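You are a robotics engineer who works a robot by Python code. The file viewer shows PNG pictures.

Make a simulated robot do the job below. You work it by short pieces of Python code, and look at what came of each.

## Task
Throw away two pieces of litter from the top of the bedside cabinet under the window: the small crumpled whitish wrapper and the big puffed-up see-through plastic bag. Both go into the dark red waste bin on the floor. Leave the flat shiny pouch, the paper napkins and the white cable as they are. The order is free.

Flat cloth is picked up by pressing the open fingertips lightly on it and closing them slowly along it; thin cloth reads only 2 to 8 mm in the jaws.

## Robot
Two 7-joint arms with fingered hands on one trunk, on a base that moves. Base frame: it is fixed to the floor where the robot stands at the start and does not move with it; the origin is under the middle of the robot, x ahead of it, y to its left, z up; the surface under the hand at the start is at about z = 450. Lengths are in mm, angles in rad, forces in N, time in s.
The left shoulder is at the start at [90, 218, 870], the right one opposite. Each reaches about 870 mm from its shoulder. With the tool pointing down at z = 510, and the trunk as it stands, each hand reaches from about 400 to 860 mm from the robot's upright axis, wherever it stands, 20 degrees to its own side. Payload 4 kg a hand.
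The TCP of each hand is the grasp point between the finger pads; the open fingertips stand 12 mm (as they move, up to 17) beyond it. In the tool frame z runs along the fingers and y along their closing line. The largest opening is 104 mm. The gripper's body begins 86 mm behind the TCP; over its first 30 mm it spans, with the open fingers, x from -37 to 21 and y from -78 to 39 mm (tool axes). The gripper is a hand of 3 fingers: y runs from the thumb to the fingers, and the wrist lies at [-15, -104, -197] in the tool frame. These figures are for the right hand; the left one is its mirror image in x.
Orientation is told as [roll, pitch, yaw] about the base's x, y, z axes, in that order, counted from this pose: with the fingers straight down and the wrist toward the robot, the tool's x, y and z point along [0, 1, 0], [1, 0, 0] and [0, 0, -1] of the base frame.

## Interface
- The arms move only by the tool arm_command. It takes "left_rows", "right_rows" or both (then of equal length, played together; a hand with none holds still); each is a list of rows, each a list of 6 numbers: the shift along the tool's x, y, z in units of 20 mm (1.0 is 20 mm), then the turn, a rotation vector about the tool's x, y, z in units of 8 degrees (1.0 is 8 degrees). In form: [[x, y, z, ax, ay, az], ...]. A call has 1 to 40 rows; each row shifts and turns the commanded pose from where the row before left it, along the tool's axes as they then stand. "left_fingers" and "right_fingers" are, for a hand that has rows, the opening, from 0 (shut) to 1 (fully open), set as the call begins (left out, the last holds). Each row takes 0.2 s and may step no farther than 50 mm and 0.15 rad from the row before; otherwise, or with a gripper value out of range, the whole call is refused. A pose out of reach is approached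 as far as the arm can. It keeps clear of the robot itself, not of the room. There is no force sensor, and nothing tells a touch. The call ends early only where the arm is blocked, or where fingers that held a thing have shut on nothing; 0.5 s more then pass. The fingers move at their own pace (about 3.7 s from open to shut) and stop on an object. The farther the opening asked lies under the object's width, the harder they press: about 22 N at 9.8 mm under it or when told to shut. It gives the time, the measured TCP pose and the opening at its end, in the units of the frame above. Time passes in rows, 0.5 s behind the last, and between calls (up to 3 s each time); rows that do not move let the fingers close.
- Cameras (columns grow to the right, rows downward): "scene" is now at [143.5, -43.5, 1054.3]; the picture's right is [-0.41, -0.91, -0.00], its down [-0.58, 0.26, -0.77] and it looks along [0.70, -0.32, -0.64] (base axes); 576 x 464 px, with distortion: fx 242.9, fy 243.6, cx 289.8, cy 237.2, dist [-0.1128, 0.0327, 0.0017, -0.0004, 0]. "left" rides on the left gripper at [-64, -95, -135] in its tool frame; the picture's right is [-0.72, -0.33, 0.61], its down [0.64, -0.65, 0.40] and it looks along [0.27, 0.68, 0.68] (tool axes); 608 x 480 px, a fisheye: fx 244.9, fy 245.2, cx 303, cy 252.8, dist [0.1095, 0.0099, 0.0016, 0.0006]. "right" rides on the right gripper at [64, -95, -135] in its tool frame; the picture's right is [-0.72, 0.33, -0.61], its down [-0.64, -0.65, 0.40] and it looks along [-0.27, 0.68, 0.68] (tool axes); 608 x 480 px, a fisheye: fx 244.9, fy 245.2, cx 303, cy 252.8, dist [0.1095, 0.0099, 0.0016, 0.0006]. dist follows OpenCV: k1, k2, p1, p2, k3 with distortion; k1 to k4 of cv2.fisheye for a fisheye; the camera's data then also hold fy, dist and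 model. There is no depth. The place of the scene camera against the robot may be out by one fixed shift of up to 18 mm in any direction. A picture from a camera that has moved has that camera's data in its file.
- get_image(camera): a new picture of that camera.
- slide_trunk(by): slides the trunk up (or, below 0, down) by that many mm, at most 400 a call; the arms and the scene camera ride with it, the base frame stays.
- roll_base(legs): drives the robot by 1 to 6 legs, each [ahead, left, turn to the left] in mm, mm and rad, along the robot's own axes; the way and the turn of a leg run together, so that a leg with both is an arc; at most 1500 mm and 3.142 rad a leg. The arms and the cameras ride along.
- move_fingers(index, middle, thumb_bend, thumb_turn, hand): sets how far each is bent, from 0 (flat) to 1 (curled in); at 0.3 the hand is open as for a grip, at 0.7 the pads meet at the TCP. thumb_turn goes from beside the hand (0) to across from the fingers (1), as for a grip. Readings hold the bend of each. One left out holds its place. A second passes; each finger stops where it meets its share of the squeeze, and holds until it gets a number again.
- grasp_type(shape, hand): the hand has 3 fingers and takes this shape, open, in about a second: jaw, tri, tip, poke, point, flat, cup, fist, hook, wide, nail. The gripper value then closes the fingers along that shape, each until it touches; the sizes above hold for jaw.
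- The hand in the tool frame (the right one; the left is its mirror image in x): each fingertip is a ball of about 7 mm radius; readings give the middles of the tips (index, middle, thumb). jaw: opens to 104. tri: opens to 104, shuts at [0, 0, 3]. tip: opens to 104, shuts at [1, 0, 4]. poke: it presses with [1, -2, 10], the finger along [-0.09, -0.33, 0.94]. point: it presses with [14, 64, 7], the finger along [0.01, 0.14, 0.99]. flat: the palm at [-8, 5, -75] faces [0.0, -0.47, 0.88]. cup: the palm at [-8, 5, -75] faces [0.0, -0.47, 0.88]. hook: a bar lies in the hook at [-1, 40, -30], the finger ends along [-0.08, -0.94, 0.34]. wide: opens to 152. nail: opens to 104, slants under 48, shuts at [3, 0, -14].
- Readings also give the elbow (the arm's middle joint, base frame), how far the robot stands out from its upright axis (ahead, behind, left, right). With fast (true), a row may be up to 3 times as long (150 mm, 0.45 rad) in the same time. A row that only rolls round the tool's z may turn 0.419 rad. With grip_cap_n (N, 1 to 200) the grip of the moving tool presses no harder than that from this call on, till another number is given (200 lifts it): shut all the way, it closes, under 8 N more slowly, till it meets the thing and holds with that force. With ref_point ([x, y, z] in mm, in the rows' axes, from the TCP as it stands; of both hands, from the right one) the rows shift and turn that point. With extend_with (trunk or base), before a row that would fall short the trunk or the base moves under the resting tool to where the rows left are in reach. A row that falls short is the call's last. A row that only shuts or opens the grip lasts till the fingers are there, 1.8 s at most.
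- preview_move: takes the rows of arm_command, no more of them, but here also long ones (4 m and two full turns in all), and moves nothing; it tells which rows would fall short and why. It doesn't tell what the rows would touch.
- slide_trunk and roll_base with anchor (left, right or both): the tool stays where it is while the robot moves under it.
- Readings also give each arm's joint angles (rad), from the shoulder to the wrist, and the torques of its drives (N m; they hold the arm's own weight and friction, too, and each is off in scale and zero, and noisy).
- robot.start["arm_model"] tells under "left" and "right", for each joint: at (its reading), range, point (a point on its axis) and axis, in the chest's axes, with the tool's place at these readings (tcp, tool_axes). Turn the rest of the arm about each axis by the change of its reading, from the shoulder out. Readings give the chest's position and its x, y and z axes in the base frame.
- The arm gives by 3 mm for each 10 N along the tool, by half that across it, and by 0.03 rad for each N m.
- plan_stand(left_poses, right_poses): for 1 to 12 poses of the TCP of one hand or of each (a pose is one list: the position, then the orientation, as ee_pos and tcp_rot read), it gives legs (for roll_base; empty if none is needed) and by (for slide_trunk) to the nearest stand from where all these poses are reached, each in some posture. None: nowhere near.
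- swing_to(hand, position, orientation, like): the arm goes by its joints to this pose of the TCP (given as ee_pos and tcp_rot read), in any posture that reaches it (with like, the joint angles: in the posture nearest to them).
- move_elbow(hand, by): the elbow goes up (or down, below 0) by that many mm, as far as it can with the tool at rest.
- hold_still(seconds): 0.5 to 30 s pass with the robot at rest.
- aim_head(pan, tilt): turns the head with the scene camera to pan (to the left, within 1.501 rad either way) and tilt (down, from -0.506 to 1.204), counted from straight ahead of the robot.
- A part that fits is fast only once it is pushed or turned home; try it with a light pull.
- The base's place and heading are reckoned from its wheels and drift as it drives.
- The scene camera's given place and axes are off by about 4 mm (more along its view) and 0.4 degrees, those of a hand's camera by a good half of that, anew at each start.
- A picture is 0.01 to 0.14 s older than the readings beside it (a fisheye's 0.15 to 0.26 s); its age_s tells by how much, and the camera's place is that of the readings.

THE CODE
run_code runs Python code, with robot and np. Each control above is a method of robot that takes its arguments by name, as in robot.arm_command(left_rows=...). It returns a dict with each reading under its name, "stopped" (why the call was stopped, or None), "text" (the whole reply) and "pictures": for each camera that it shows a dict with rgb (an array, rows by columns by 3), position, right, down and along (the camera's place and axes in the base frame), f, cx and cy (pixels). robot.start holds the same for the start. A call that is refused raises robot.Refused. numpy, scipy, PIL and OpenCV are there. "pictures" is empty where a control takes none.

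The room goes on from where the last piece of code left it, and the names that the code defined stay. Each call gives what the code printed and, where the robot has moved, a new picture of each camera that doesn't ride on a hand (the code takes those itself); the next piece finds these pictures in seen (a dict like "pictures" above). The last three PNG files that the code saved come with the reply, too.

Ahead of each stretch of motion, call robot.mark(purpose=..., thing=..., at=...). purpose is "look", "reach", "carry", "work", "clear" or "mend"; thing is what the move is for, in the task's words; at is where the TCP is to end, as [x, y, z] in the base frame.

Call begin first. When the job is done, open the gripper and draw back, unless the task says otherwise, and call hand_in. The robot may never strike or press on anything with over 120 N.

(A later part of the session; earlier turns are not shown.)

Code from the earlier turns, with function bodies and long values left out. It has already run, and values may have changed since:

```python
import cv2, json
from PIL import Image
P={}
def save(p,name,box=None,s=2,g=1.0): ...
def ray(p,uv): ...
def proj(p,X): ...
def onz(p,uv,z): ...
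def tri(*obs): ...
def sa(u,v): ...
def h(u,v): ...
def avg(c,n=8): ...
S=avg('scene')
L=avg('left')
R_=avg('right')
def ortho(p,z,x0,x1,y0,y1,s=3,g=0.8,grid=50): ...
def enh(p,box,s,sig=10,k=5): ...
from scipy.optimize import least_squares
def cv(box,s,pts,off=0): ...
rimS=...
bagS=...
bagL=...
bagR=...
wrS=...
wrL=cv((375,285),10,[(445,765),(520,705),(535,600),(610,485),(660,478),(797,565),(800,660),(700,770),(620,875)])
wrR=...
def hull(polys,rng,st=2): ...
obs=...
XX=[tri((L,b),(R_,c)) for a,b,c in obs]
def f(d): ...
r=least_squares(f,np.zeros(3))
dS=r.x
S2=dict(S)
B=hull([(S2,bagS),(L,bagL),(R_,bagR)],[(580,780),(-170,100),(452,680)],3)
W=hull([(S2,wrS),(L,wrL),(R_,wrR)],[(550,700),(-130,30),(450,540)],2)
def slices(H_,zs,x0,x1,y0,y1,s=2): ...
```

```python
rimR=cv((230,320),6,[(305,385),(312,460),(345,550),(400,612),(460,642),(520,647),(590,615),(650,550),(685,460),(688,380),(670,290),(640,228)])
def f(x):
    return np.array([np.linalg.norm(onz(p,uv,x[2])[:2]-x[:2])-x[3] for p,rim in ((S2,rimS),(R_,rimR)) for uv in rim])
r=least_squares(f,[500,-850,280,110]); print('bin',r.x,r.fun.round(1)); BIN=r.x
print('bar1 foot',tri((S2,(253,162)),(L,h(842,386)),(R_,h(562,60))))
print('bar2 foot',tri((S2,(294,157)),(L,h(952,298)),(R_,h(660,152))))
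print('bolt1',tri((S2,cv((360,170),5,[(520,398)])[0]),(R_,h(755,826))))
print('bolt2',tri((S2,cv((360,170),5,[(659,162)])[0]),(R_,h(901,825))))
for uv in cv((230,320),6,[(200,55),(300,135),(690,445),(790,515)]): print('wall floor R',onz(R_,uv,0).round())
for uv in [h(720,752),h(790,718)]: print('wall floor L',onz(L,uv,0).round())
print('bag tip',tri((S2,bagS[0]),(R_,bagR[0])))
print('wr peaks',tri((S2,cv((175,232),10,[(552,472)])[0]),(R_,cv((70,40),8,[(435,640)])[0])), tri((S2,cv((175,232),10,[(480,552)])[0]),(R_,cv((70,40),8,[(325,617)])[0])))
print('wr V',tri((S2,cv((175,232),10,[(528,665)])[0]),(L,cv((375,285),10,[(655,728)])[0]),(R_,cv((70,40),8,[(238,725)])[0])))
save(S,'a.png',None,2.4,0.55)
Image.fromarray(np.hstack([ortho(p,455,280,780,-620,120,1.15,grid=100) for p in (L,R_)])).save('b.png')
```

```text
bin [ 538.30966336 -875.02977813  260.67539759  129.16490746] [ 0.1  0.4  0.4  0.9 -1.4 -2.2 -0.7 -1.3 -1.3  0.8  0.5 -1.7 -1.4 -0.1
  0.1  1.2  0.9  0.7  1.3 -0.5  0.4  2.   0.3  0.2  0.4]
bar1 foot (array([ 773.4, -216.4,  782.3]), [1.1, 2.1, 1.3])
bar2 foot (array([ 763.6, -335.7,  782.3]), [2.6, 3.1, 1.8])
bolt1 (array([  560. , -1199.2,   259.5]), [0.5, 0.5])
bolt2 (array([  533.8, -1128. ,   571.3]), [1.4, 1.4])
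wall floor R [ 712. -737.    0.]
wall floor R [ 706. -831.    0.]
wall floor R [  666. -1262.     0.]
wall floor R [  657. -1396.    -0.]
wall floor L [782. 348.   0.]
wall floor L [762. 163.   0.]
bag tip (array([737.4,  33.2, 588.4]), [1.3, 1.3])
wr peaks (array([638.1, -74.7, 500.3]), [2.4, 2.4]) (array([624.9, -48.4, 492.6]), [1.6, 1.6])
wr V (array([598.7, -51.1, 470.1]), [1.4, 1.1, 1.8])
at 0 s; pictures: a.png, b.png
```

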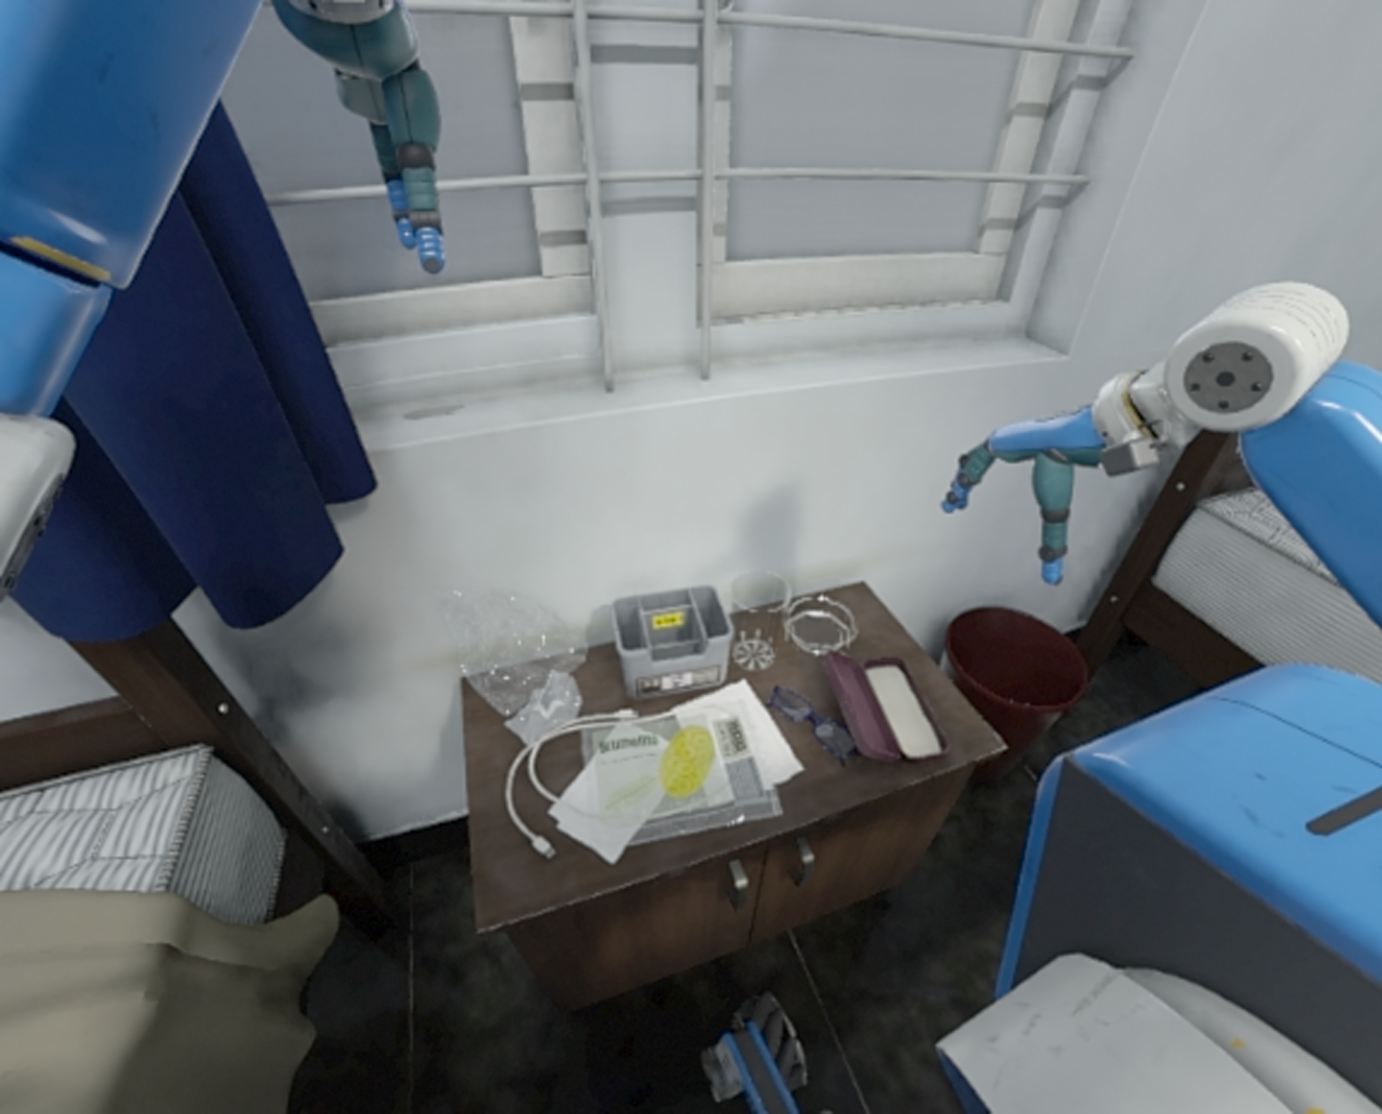

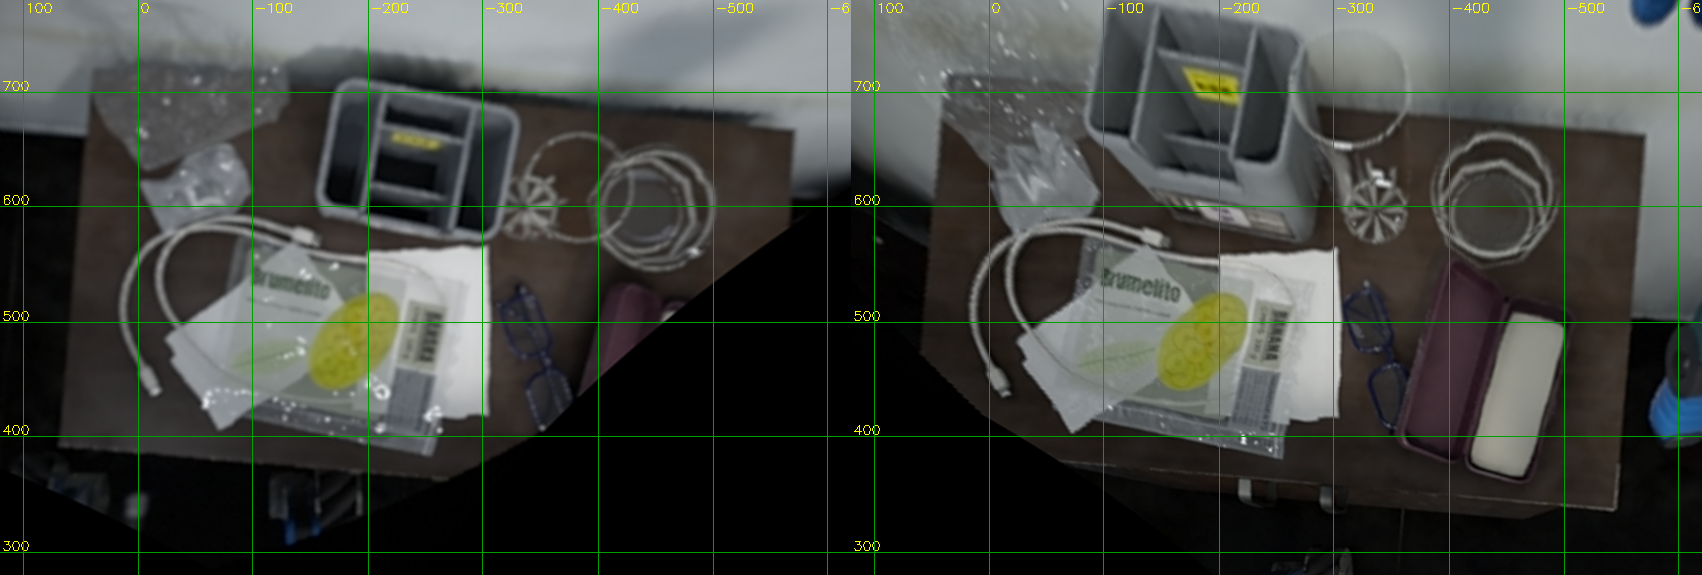

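```python
S=avg('scene',24);L=avg('left',40);R_=avg('right',40)
S2=dict(S); S2['position']=S['position']+dS
Image.fromarray(enh(L,(365,285,465,375),11,4,10)).save('a.png')
Image.fromarray(enh(S,(172,235,257,315),12,4,10)).save('b.png')
Image.fromarray(enh(R_,(80,38,180,148),9,4,10)).save('c.png')
print(onz(S2,(318,428),50),onz(R_,h(100,690),50))
# sill edge
def sill(x):
    out=[]
    for p,uvs in ((S2,[(400/2.4,447/2.4),(700/2.4,399/2.4),(1060/2.4,357/2.4)]),(L,[h(600,627),h(900,420),h(1160,205)]),(R_,[h(470,5),h(700,215)])):
        for uv in uvs:
            X=onz(p,uv,x[1]); out.append(X[0]-x[0]-0.0857*X[1])
    return out
r=least_squares(sill,[730,780]); print(r.x,r.fun.round(1))
```

```text
scene std 0.738800535746107
left std 3.6049029723684334
right std 3.5195775694315192
[ 269.90485087 -207.80923481   50.        ] [ 251.10502274 -196.67579981   50.        ]
[729.18806683 783.96734371] [ -3.4  -3.5 -10.8   4.7   0.8   4.5  -6.9  14.4]
at 0 s; pictures: a.png, b.png, c.png
```

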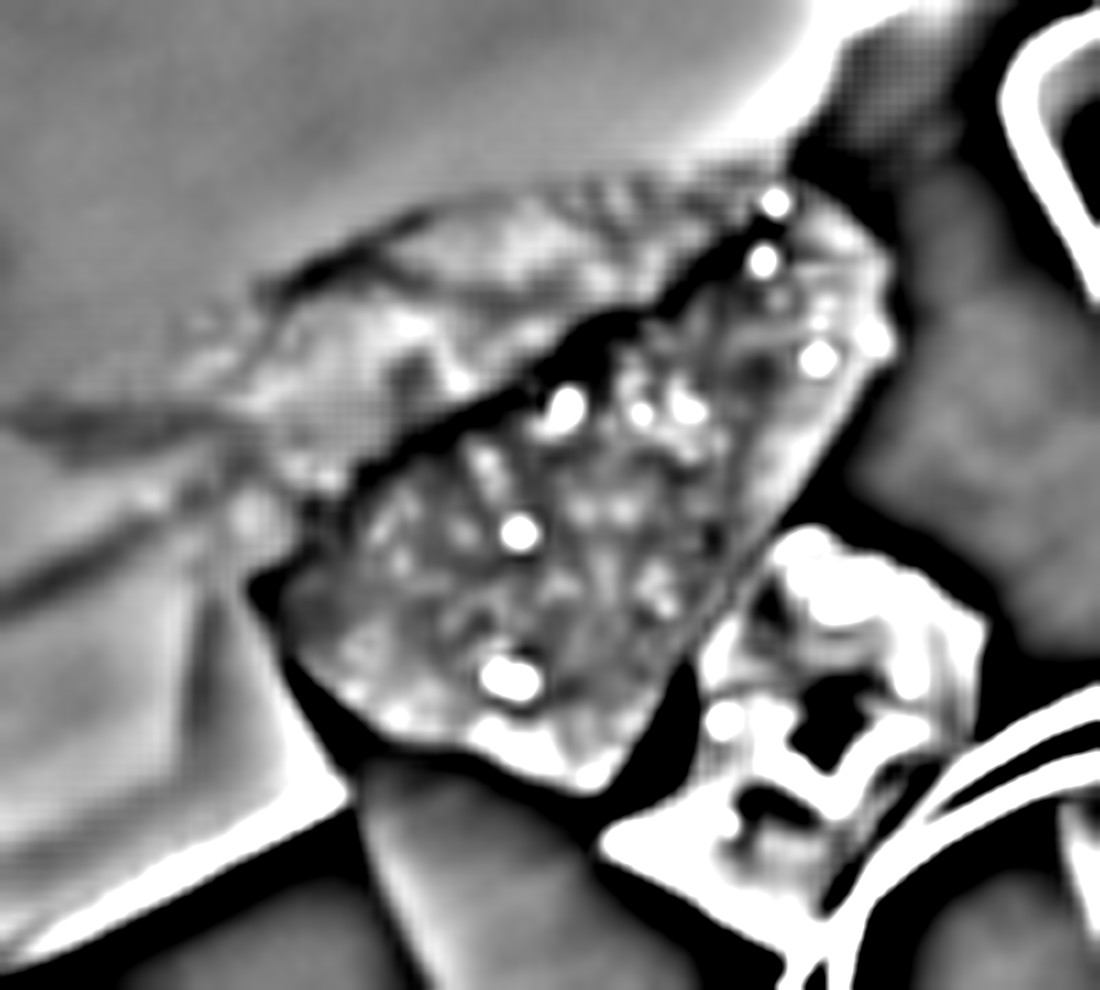

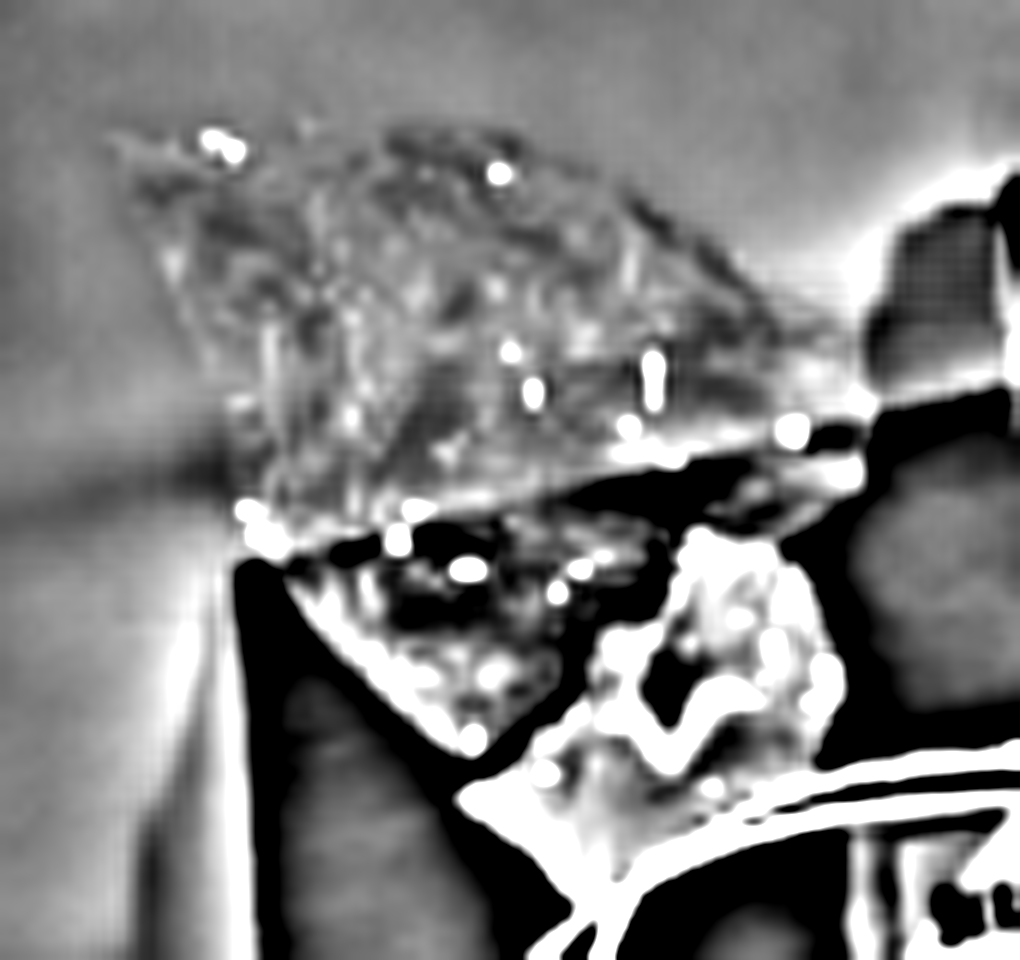

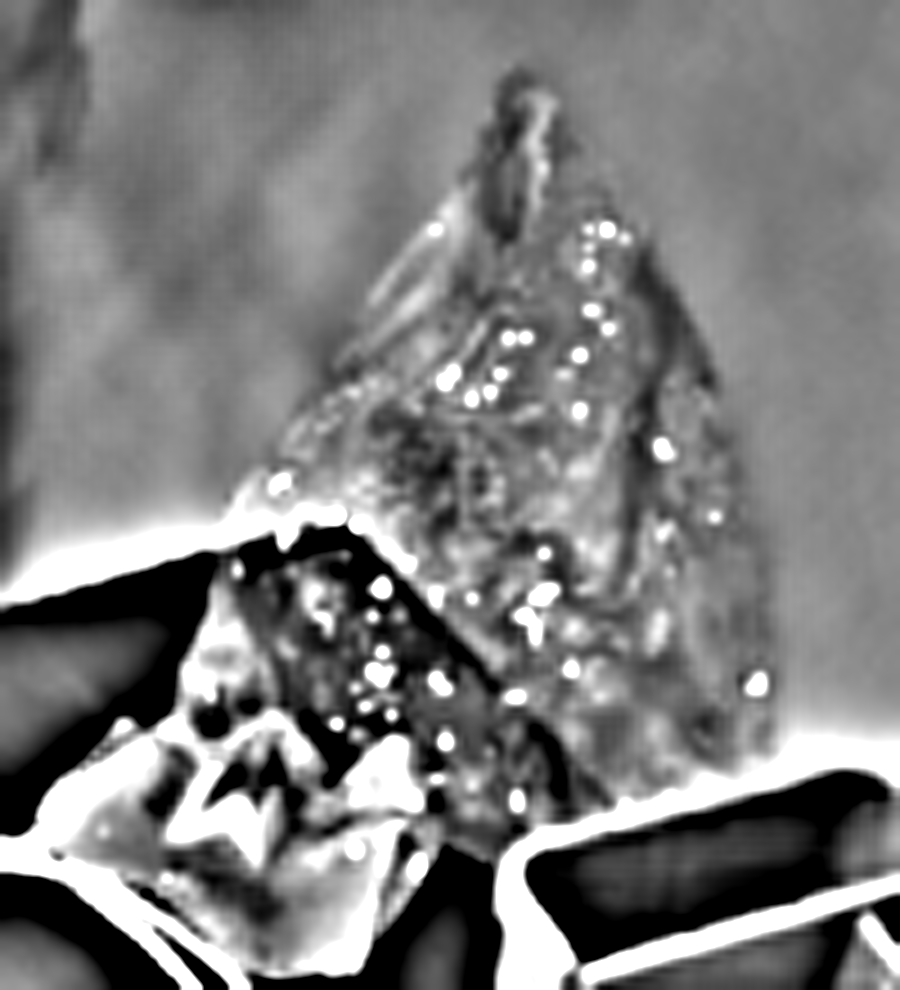

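```python
from scipy.spatial.transform import Rotation as Rot, Slerp
R0=np.array([[0,1,0],[1,0,0],[0,0,-1.]]).T
def rpy2R(r): return Rot.from_euler('xyz',r).as_matrix()@R0
def R2rpy(R): return Rot.from_matrix(R@R0.T).as_euler('xyz')
def ori(yaw,ty=0,tx=0):
    # yaw about base z, then turn about tool y, then tool x (deg)
    return rpy2R([0,0,np.radians(yaw)])@Rot.from_euler('Y',ty,degrees=True).as_matrix()@Rot.from_euler('X',tx,degrees=True).as_matrix()
AM=robot.start['arm_model']
def fk(hand,q):
    m=AM[hand]; Rr=np.eye(3); t=np.zeros(3); pts=[]
    for i in range(7):
        p=np.array(m['point'][i]); a=np.array(m['axis'][i]); a=a/np.linalg.norm(a)
        pts.append(Rr@p+t)
        Ri=Rot.from_rotvec(a*(q[i]-m['at'][i])).as_matrix()
        t=t+Rr@(p-Ri@p); Rr=Rr@Ri
    return Rr@np.array(m['tcp'])+t,Rr@np.array(m['tool_axes']).T,np.array(pts)
def ik(hand,pos,R,q0,chest=(2.2,-3.1,844.),hd=0):
    C=Rot.from_euler('z',hd).as_matrix(); p=C.T@(np.array(pos)-chest); Rt=C.T@R
    rg=np.array(AM[hand]['range']); lo,hi=rg[:,0]+.02,rg[:,1]-.02; q0=np.clip(q0,lo+1e-3,hi-1e-3)
    def f(q):
        a,b,_=fk(hand,q); return np.concatenate([a-p,300*Rot.from_matrix(b@Rt.T).as_rotvec(),1.0*(q-q0),3*((q-(lo+hi)/2)/(hi-lo)*2)**4])
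    r=least_squares(f,q0,bounds=(lo,hi)); pts=fk(hand,r.x)[2]@C.T+chest
    return r.x,np.linalg.norm(r.fun[:6]),pts
st=robot.start
qR=np.array(st['right_joint angles']); qL=np.array(st['left_joint angles'])
np.set_printoptions(suppress=True,precision=2,linewidth=160)
for dz in (0,-120,-240):
    ch=np.array([2.2,-3.1,844+dz]); print('dz',dz)
    for nm,p,R in [('wr25',(615,-58,470),ori(25)),('wr115',(615,-52,470),ori(115)),('wr115t',(615,-52,470),ori(115,-25)),('bag90',(690,-40,520),ori(90,-35)),('bag0',(700,-20,560),ori(0)),
                   ('bin',(538,-875,330),ori(-55,0,-30)),('bin+',(538,-875,330),ori(-55,0,30)),('bin0',(538,-875,330),ori(-55)),('bin90',(538,-875,330),ori(10,-45))]:
        q,e,pts=ik('right',p,R,qR,ch); print(nm,'z',R[:,2],q,round(e,1),'elb',pts[3].round(),'wr',pts[5].round())
print(robot.plan_stand(right_poses=[[615,-52,470]+list(R2rpy(ori(115,-25))),[690,-40,520]+list(R2rpy(ori(90,-35))),[538,-875,320]+list(R2rpy(ori(0,-30)))])['text'])
```

```text
dz 0
wr25 z [ 0.  0. -1.] [ 0.56  0.35 -0.52  1.58  0.44 -1.23  0.25] 0.0 elb [ 273. -302.  602.] wr [ 527. -116.  667.]
wr115 z [ 0.  0. -1.] [ 1.01  0.28 -0.6   0.72  1.41 -1.55 -1.63] 0.1 elb [ 372. -246.  705.] wr [ 673. -140.  667.]
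wr115t z [ 0.38  0.18 -0.91] [ 0.68  0.4  -0.48  1.27  1.31 -1.3  -1.71] 0.0 elb [ 305. -312.  634.] wr [ 596. -176.  655.]
bag90 z [ 0.57 -0.   -0.82] [ 0.71  0.37 -0.47  1.36  0.97 -1.01 -1.27] 0.0 elb [ 313. -300.  638.] wr [ 589. -144.  690.]
bag0 z [ 0.  0. -1.] [ 0.94  0.24 -0.6   1.27  0.31 -1.4   0.75] 0.0 elb [ 359. -240.  683.] wr [596. -35. 757.]
bin z [ 0.29 -0.41 -0.87] [ 0.53  0.73  1.23  0.19 -0.62  0.09  0.31] 82.5 elb [ 231. -448.  672.] wr [ 382. -670.  495.]
bin+ z [-0.29  0.41 -0.87] [ 0.7   0.87  1.44  0.19 -0.57 -0.83 -0.06] 177.5 elb [ 250. -471.  727.] wr [ 416. -717.  604.]
bin0 z [ 0.  0. -1.] [ 0.64  0.82  1.42  0.19 -0.45 -0.42 -0.12] 109.6 elb [ 243. -463.  704.] wr [ 404. -701.  560.]
bin90 z [ 0.12 -0.7  -0.71] [ 0.56  0.78  1.4   0.19  0.71 -0.38 -2.43] 88.9 elb [ 229. -459.  684.] wr [ 376. -692.  520.]
dz -120
wr25 z [ 0.  0. -1.] [ 0.79  0.53 -0.59  1.74  0.67 -1.41  0.44] 0.0 elb [ 326. -339.  552.] wr [ 527. -116.  667.]
wr115 z [ 0.  0. -1.] [ 1.13  0.46 -0.72  0.97  1.65 -1.62 -1.39] 0.0 elb [ 388. -286.  637.] wr [ 673. -140.  667.]
wr115t z [ 0.38  0.18 -0.91] [ 0.82  0.53 -0.5   1.45  1.43 -1.39 -1.47] 0.0 elb [ 335. -340.  565.] wr [ 596. -176.  655.]
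bag90 z [ 0.57 -0.   -0.82] [ 0.87  0.47 -0.46  1.49  1.03 -1.18 -1.08] 0.0 elb [ 347. -317.  569.] wr [ 589. -144.  690.]
bag0 z [ 0.  0. -1.] [ 1.2   0.4  -0.71  1.33  0.6  -1.54  0.85] 0.0 elb [ 396. -264.  651.] wr [596. -35. 757.]
bin z [ 0.29 -0.41 -0.87] [ 0.63  0.85  1.22  0.19  0.45 -0.07 -0.81] 23.8 elb [ 244. -467.  593.] wr [ 406. -710.  457.]
bin+ z [-0.29  0.41 -0.87] [ 0.83  0.98  1.43  0.19 -0.65 -1.01 -0.07] 145.5 elb [ 259. -483.  654.] wr [ 433. -742.  577.]
bin0 z [ 0.  0. -1.] [ 0.76  0.94  1.36  0.19 -0.48 -0.6  -0.11] 67.4 elb [ 255. -479.  633.] wr [ 425. -734.  535.]
bin90 z [ 0.12 -0.7  -0.71] [ 0.65  0.91  1.28  0.19  0.49 -0.49 -2.12] 36.8 elb [ 240. -478.  609.] wr [ 396. -732.  489.]
dz -240
wr25 z [ 0.  0. -1.] [ 1.09  0.7  -0.67  1.76  0.96 -1.49  0.59] 0.0 elb [ 367. -362.  535.] wr [ 527. -116.  667.]
wr115 z [ 0.  0. -1.] [ 1.33  0.55 -0.77  1.    1.84 -1.7  -1.27] 0.0 elb [ 402. -294.  588.] wr [ 673. -140.  667.]
wr115t z [ 0.38  0.18 -0.91] [ 1.03  0.64 -0.5   1.49  1.59 -1.47 -1.31] 0.0 elb [ 366. -351.  515.] wr [ 596. -176.  655.]
bag90 z [ 0.57 -0.   -0.82] [ 1.1   0.55 -0.45  1.49  1.17 -1.31 -0.96] 0.0 elb [ 380. -322.  523.] wr [ 589. -144.  690.]
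bag0 z [ 0.  0. -1.] [ 1.49  0.51 -0.83  1.25  0.89 -1.59  0.88] 0.0 elb [ 409. -266.  634.] wr [596. -35. 757.]
bin z [ 0.29 -0.41 -0.87] [ 0.43  0.98  0.41  0.64  0.23 -0.44  0.39] 0.0 elb [ 206. -488.  471.] wr [ 417. -729.  449.]
bin+ z [-0.29  0.41 -0.87] [ 1.    1.08  1.41  0.19 -0.76 -1.18 -0.08] 129.1 elb [ 265. -490.  586.] wr [ 442. -757.  558.]
bin0 z [ 0.  0. -1.] [ 0.92  1.05  1.27  0.19 -0.51 -0.8  -0.1 ] 43.6 elb [ 263. -489.  569.] wr [ 438. -755.  525.]
bin90 z [ 0.12 -0.7  -0.71] [ 0.72  1.08  0.54  0.21  0.9  -0.62 -1.78] 3.8 elb [ 246. -494.  542.] wr [ 411. -763.  480.]
legs: [[0.0, -150.0, 0.0], [0.0, 0.0, 0.262]]
by: -200.0
at 0 s; pictures: scene
```

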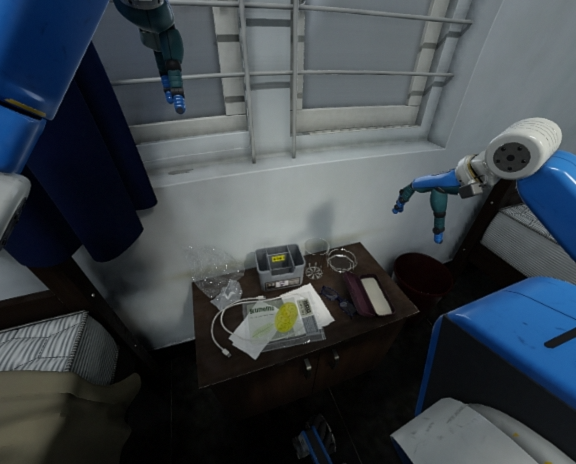

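```python
for by,dz in ((-150,-100),(-200,-60),(-200,-120),(-250,0),(-250,-80)):
    ch=np.array([2.2+0.0857*by,-3.1+by,844+dz]); print('by,dz',by,dz)
    for nm,p,R in [('wr25',(615,-58,470),ori(25)),('wr115t',(615,-52,470),ori(115,-25)),('bag90',(690,-40,520),ori(85,-40)),('bag0',(690,-20,550),ori(-5)),('bag0l',(690,-5,530),ori(-5,-40)),
                   ('bin',(538,-875,330),ori(-40,0,-20)),('bin0',(538,-875,340),ori(-40)),('bin90',(538,-875,330),ori(10,-35))]:
        q,e,pts=ik('right',p,R,np.array([.6,.6,0,1.3,.6,-1,0]),ch); print('  ',nm,'z',R[:,2],q,round(e,1),'elb',pts[3].round(),'wr',pts[5].round())
print('left')
for p,R in [((612,-52,800),ori(-35)),((612,-52,620),ori(-65)),((615,-52,470),ori(-65))]:
    q,e,pts=ik('left',p,R,qL); print(q,round(e,1),'elb',pts[3].round(),'wr',pts[5].round())
print('glass top',tri((S2,sa(590,105)),(L,h(1093,530)),(R_,h(438,385))))
print('organizer',tri((S2,sa(347,122)),(L,h(914,582)),(R_,h(352,247))),tri((S2,sa(358,215)),(L,h(958,665)),(R_,h(272,265))))
print('curtain',tri((S2,(376/2.4,487/2.4)),(L,h(655,660))),tri((S2,(342/2.4,550/2.4)),(L,h(672,800))))
```

```text
by,dz -150 -100
   wr25 z [ 0.  0. -1.] [ 0.97  0.2  -0.76  1.4   0.5  -1.34  0.58] 0.0 elb [ 349. -371.  587.] wr [ 527. -116.  667.]
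   wr115t z [ 0.38  0.18 -0.91] [ 0.99  0.23 -0.63  1.17  1.28 -1.25 -1.41] 0.0 elb [ 354. -380.  596.] wr [ 596. -176.  655.]
   bag90 z [ 0.64 -0.06 -0.77] [ 1.06  0.23 -0.75  1.27  0.74 -0.94 -0.75] 0.0 elb [ 364. -374.  613.] wr [ 566. -134.  681.]
   bag0 z [ 0.  0. -1.] [ 1.43  0.01 -0.86  0.8   0.54 -1.4   1.04] 0.0 elb [ 378. -269.  709.] wr [585. -26. 747.]
   bag0l z [-0.06 -0.64 -0.77] [ 1.69 -0.36 -1.45  0.19  0.82 -1.44  0.78] 58.7 elb [ 311. -151.  733.] wr [544.  68. 698.]
   bin z [ 0.26 -0.22 -0.94] [ 0.2   0.7   0.42  0.99  0.37 -0.54  0.19] 0.0 elb [ 147. -588.  520.] wr [ 401. -780.  480.]
   bin0 z [ 0.  0. -1.] [ 0.43  0.89  0.21  0.69  0.63 -0.85  0.09] 0.0 elb [ 203. -617.  586.] wr [ 448. -819.  537.]
   bin90 z [ 0.1  -0.56 -0.82] [ 0.23  0.94  0.02  0.91  0.92 -0.55 -0.85] 0.0 elb [ 150. -631.  571.] wr [ 418. -794.  500.]
by,dz -200 -60
   wr25 z [ 0.  0. -1.] [ 1.02  0.08 -0.84  1.18  0.46 -1.21  0.63] 0.0 elb [ 344. -378.  632.] wr [ 527. -116.  667.]
   wr115t z [ 0.38  0.18 -0.91] [ 1.04  0.09 -0.67  0.95  1.26 -1.14 -1.49] 0.0 elb [ 349. -382.  640.] wr [ 596. -176.  655.]
   bag90 z [ 0.64 -0.06 -0.77] [ 1.12  0.11 -0.85  1.05  0.73 -0.79 -0.71] 0.0 elb [ 360. -380.  661.] wr [ 566. -134.  681.]
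   bag0 z [ 0.  0. -1.] [ 1.61 -0.26 -1.01  0.22  0.74 -1.1   0.99] 4.1 elb [ 330. -228.  775.] wr [581. -29. 747.]
   bag0l z [-0.06 -0.64 -0.77] [ 1.65 -0.38 -1.56  0.24  0.89 -1.38  0.88] 93.6 elb [ 303. -199.  759.] wr [519.  33. 707.]
   bin z [ 0.26 -0.22 -0.94] [ 0.18  0.54  0.46  1.07  0.17 -0.52  0.26] 0.0 elb [ 140. -600.  528.] wr [ 401. -780.  480.]
   bin0 z [ 0.  0. -1.] [ 0.34  0.78  0.21  0.86  0.5  -0.85  0.25] 0.0 elb [ 181. -648.  589.] wr [ 448. -819.  537.]
   bin90 z [ 0.1  -0.56 -0.82] [ 0.19  0.91 -0.13  1.01  0.71 -0.48 -0.53] 0.0 elb [ 136. -674.  597.] wr [ 418. -794.  500.]
by,dz -200 -120
   wr25 z [ 0.  0. -1.] [ 1.12  0.12 -0.82  1.26  0.55 -1.32  0.65] 0.0 elb [ 360. -383.  601.] wr [ 527. -116.  667.]
   wr115t z [ 0.38  0.18 -0.91] [ 1.1   0.13 -0.65  1.04  1.28 -1.21 -1.38] 0.0 elb [ 362. -389.  602.] wr [ 596. -176.  655.]
   bag90 z [ 0.64 -0.06 -0.77] [ 1.19  0.14 -0.8   1.12  0.76 -0.91 -0.7 ] 0.0 elb [ 370. -383.  624.] wr [ 566. -134.  681.]
   bag0 z [ 0.  0. -1.] [ 1.7  -0.23 -0.92  0.24  0.73 -1.2   0.95] 1.8 elb [ 334. -230.  744.] wr [583. -27. 747.]
   bag0l z [-0.06 -0.64 -0.77] [ 1.76 -0.38 -1.53  0.2   0.95 -1.43  0.81] 87.7 elb [ 299. -191.  725.] wr [521.  40. 699.]
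   bin z [ 0.26 -0.22 -0.94] [ 0.15  0.58  0.47  1.26  0.2  -0.7   0.28] 0.0 elb [ 128. -611.  473.] wr [ 401. -780.  480.]
   bin0 z [ 0.  0. -1.] [ 0.3   0.83  0.25  1.04  0.51 -1.02  0.29] 0.0 elb [ 168. -662.  537.] wr [ 448. -819.  537.]
   bin90 z [ 0.1  -0.56 -0.82] [ 0.13  0.96 -0.01  1.19  0.7  -0.64 -0.5 ] 0.0 elb [ 118. -687.  549.] wr [ 418. -794.  500.]
by,dz -250 0
   wr25 z [ 0.  0. -1.] [ 1.12 -0.08 -1.    0.81  0.52 -0.96  0.7 ] 0.0 elb [ 334. -370.  710.] wr [ 527. -116.  667.]
   wr115t z [ 0.38  0.18 -0.91] [ 1.17 -0.14 -0.67  0.43  1.37 -0.96 -1.77] 0.2 elb [ 337. -351.  729.] wr [ 596. -176.  655.]
   bag90 z [ 0.64 -0.06 -0.77] [ 1.22 -0.09 -1.    0.63  0.86 -0.54 -0.76] 0.1 elb [ 344. -359.  737.] wr [ 566. -134.  681.]
   bag0 z [ 0.  0. -1.] [ 1.57 -0.33 -1.38  0.19  0.99 -0.96  1.13] 40.3 elb [ 310. -265.  807.] wr [550. -59. 748.]
   bag0l z [-0.06 -0.64 -0.77] [ 1.57 -0.38 -1.57  0.32  0.82 -1.32  0.99] 135.4 elb [ 299. -255.  799.] wr [496. -13. 724.]
   bin z [ 0.26 -0.22 -0.94] [ 0.21  0.38  0.52  1.   -0.03 -0.41  0.29] 0.0 elb [ 147. -605.  567.] wr [ 401. -780.  480.]
   bin0 z [ 0.  0. -1.] [ 0.32  0.66  0.18  0.86  0.36 -0.77  0.35] 0.0 elb [ 176. -670.  620.] wr [ 448. -819.  537.]
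   bin90 z [ 0.1  -0.56 -0.82] [ 0.2   0.79 -0.19  0.97  0.46 -0.41 -0.33] 0.0 elb [ 139. -695.  627.] wr [ 418. -794.  500.]
by,dz -250 -80
   wr25 z [ 0.  0. -1.] [ 1.19 -0.01 -0.93  0.99  0.56 -1.15  0.7 ] 0.0 elb [ 352. -385.  654.] wr [ 527. -116.  667.]
   wr115t z [ 0.38  0.18 -0.91] [ 1.18 -0.02 -0.7   0.75  1.32 -1.08 -1.5 ] 0.0 elb [ 353. -386.  656.] wr [ 596. -176.  655.]
   bag90 z [ 0.64 -0.06 -0.77] [ 1.28  0.   -0.92  0.84  0.81 -0.73 -0.68] 0.0 elb [ 360. -381.  679.] wr [ 566. -134.  681.]
   bag0 z [ 0.  0. -1.] [ 1.7  -0.3  -1.32  0.19  1.07 -1.06  1.05] 31.7 elb [ 314. -261.  766.] wr [557. -52. 744.]
   bag0l z [-0.06 -0.64 -0.77] [ 1.72 -0.38 -1.57  0.29  0.95 -1.38  0.91] 123.3 elb [ 297. -245.  754.] wr [500.   0. 709.]
   bin z [ 0.26 -0.22 -0.94] [ 0.13  0.44  0.45  1.31  0.04 -0.67  0.36] 0.0 elb [ 121. -624.  489.] wr [ 401. -780.  480.]
   bin0 z [ 0.  0. -1.] [ 0.25  0.72  0.23  1.14  0.38 -1.01  0.39] 0.0 elb [ 156. -687.  546.] wr [ 448. -819.  537.]
   bin90 z [ 0.1  -0.56 -0.82] [ 0.11  0.87 -0.07  1.26  0.49 -0.63 -0.32] 0.0 elb [ 112. -719.  564.] wr [ 418. -794.  500.]
left
[ 1.49  0.6  -0.88  1.52  1.21 -1.41  0.57] 0.0 elb [404. 289. 879.] wr [535.  20. 997.]
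[ 1.06  0.43 -0.73  1.43  1.17 -1.26 -0.2 ] 0.0 elb [378. 282. 730.] wr [582.  49. 817.]
[ 0.86  0.31 -0.78  1.22  1.05 -1.04 -0.4 ] 0.0 elb [343. 261. 663.] wr [585.  49. 667.]
glass top (array([ 597.1, -337. ,  569.1]), [1.6, 1.3, 1.5])
organizer (array([ 678.7, -171.5,  547.8]), [3.0, 3.4, 3.5]) (array([ 586.4, -151.9,  548.3]), [2.1, 1.2, 3.2])
curtain (array([691.4,  45.4, 765.8]), [1.3, 1.3]) (array([583.3,  72.6, 775.4]), [4.3, 4.3])
at 0 s; pictures: none, as the robot has not moved
```

```python
from scipy.interpolate import CubicSpline
print('hem',[onz(S2,(u/2.4,v/2.4),770).round()[:2].tolist() for u,v in [(376,487),(330,503),(342,550),(300,600),(240,628),(200,590),(165,620),(100,642),(40,625)]])
ST=dict(robot.start)
def cur(hand='right'): return np.array(ST[hand+'_ee_pos']),rpy2R(ST[hand+'_tcp_rot'])
def mkrows(wps,hand='right',v=35,w=0.11,start=None,ease=True):
    p0,Ra=start or cur(hand)
    ps=[p0]+[np.array(p,float) for p,_ in wps]; Rs=[Ra]
    for _,R in wps: Rs.append(Rs[-1] if R is None else R)
    T=[0]
    for i in range(1,len(ps)):
        T.append(T[-1]+max(np.linalg.norm(ps[i]-ps[i-1])/v,Rot.from_matrix(Rs[i-1].T@Rs[i]).magnitude()/w,1e-3))
    T=np.array(T); ps=np.array(ps)
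    from scipy.interpolate import PchipInterpolator
    sp=PchipInterpolator(T,ps); sl=Slerp(T,Rot.from_matrix(np.array(Rs)))
    n=int(np.ceil(T[-1]))+(2 if ease else 0)
    wts=np.ones(n)
    if ease and n>=4: wts[0]=wts[-1]=.3; wts[1]=wts[-2]=.7
    ts=np.clip(np.cumsum(wts)/wts.sum()*T[-1],0,T[-1])
    rows=[];poses=[];p,R=p0,Ra
    for t in ts:
        pn=sp(t);Rn=sl(t).as_matrix()
        rows.append([float(x) for x in np.r_[R.T@(pn-p)/20,np.degrees(Rot.from_matrix(R.T@Rn).as_rotvec())/8]])
        p,R=pn,Rn;poses.append((p,R))
    return rows,poses
def show(r):
    global ST
    ST=r
    for k in ['stopped','clock','right_ee_pos','right_tcp_rot','right_grip_width','right_bend','right_fingertips','right_joint angles','right_joint torques','right_elbow','robot x, y, heading','chest position','left_ee_pos']: print(k,r.get(k))
def go(wps,fingers=None,v=35,w=0.11,**kw):
    rows,_=mkrows(wps,v=v,w=w)
    if fingers is not None: kw['right_fingers']=fingers
    r=robot.arm_command(right_rows=rows,**kw); show(r); return r
def prev(wps,**k): print(robot.preview_move(right_rows=mkrows(wps,**k)[0])['text'])
wp=[((590,-170,700),ori(10))]
prev(wp)
robot.mark(purpose='reach',thing='big puffed-up see-through plastic bag',at=[590,-170,700])
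go(wp)
R1=avg('right',24)
save(R1,'a.png',None,2,0.8)
print(proj(R1,[[690,-40,520],[615,-52,470]]))
```

```text
hem [[682.0, 43.0], [672.0, 84.0], [588.0, 70.0], [535.0, 99.0], [521.0, 139.0], [582.0, 177.0], [555.0, 195.0], [548.0, 235.0], [589.0, 285.0]]
every row is in reach
right fingertips at the last pose, as now bent (base frame): [[646.0, -153.0, 699.0], [649.0, -170.0, 698.0], [531.0, -179.0, 700.0]]
stopped None
clock 3.8
right_ee_pos [589.0, -167.8, 702.1]
right_tcp_rot [0.001, -0.001, 0.171]
right_grip_width 103.6
right_bend [0.3, 0.3, 0.3, 0.97]
right_fingertips [[5.6, 58.7, 2.8], [-10.3, 58.3, 4.0], [0.7, -58.6, 1.7]]
right_joint angles [0.965, 1.007, -0.637, 1.974, 0.986, -1.489, 0.805]
right_joint torques [13.97, 5.78, 6.2, 0.53, -0.25, 0.41, 0.14]
right_elbow [310.7, -445.1, 793.4]
robot x, y, heading [-3.7, -1.4, -0.001]
chest position [3.0, -0.5, 845.0]
left_ee_pos [609.8, -49.7, 978.9]
right std 3.7898352948927894
[[198.62 226.39]
 [159.03 272.81]]
at 4 s; pictures: scene, a.png
```

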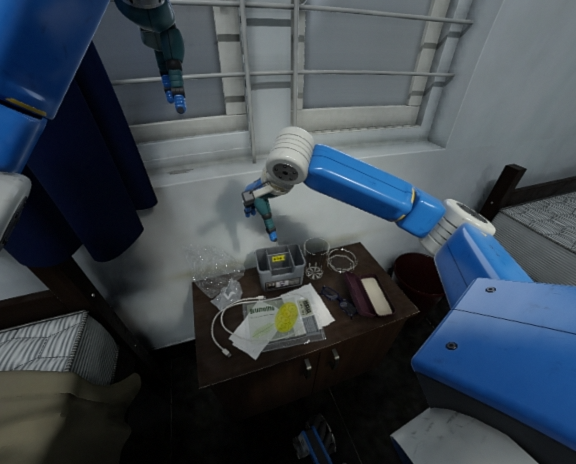

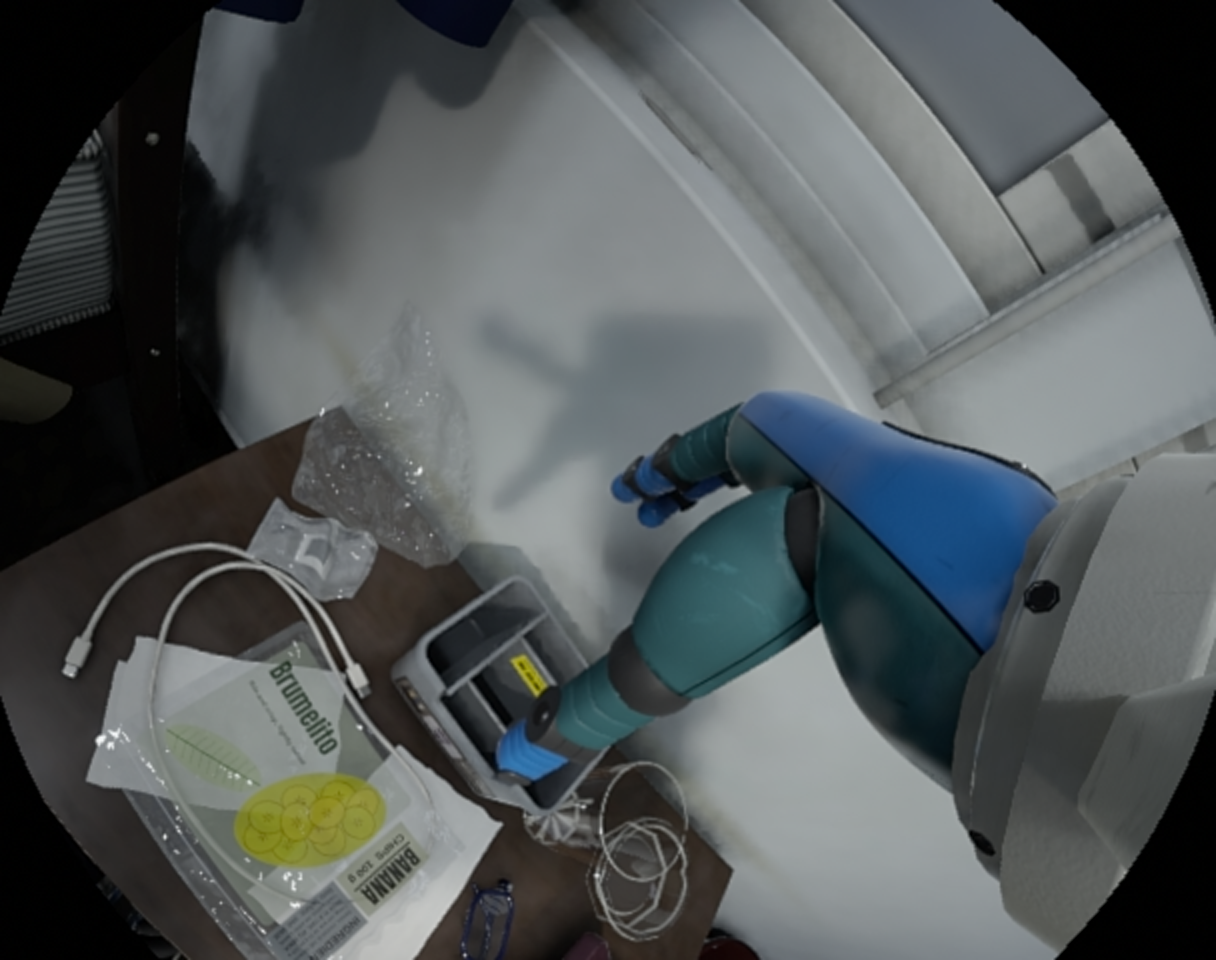

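```python
save(R1,'a.png',(110,140,260,310),7,0.8)
Image.fromarray(enh(R1,(110,140,260,310),7,4,9)).save('b.png')
def wallview(p,x0,y0=-150,y1=70,z0=440,z1=640,s=2.7,k=9,grid=True):
    ys=np.arange(y1,y0,-1/s); zs=np.arange(z1,z0,-1/s); Y,Z=np.meshgrid(ys,zs); X=x0+0.0857*Y
    uv=proj(p,np.stack([X.ravel(),Y.ravel(),Z.ravel()],1)).reshape(X.shape+(2,)).astype(np.float32)
    g=np.asarray(p['rgb']).astype(np.float32).mean(2); g=128+k*(g-cv2.GaussianBlur(g,(0,0),4))
    im=cv2.cvtColor(cv2.remap(g,uv[...,0],uv[...,1],cv2.INTER_CUBIC).clip(0,255).astype(np.uint8),cv2.COLOR_GRAY2RGB)
    if grid:
        for z in range(z0//50*50,z1,50): r=int((z1-z)*s); cv2.line(im,(0,r),(2000,r),(0,160,0)); cv2.putText(im,str(z),(0,r),0,.45,(255,255,0))
        for y in range(y0//50*50,y1,50): c=int((y1-y)*s); cv2.line(im,(c,0),(c,2000),(0,160,0)); cv2.putText(im,str(y),(c,12),0,.45,(255,255,0))
    return im
Image.fromarray(np.vstack([np.hstack([wallview(p,715) for p in pp]) for pp in ((S2,R_),(R1,L))])).save('c.png')
```

```text
at 4 s; pictures: a.png, b.png, c.png
```

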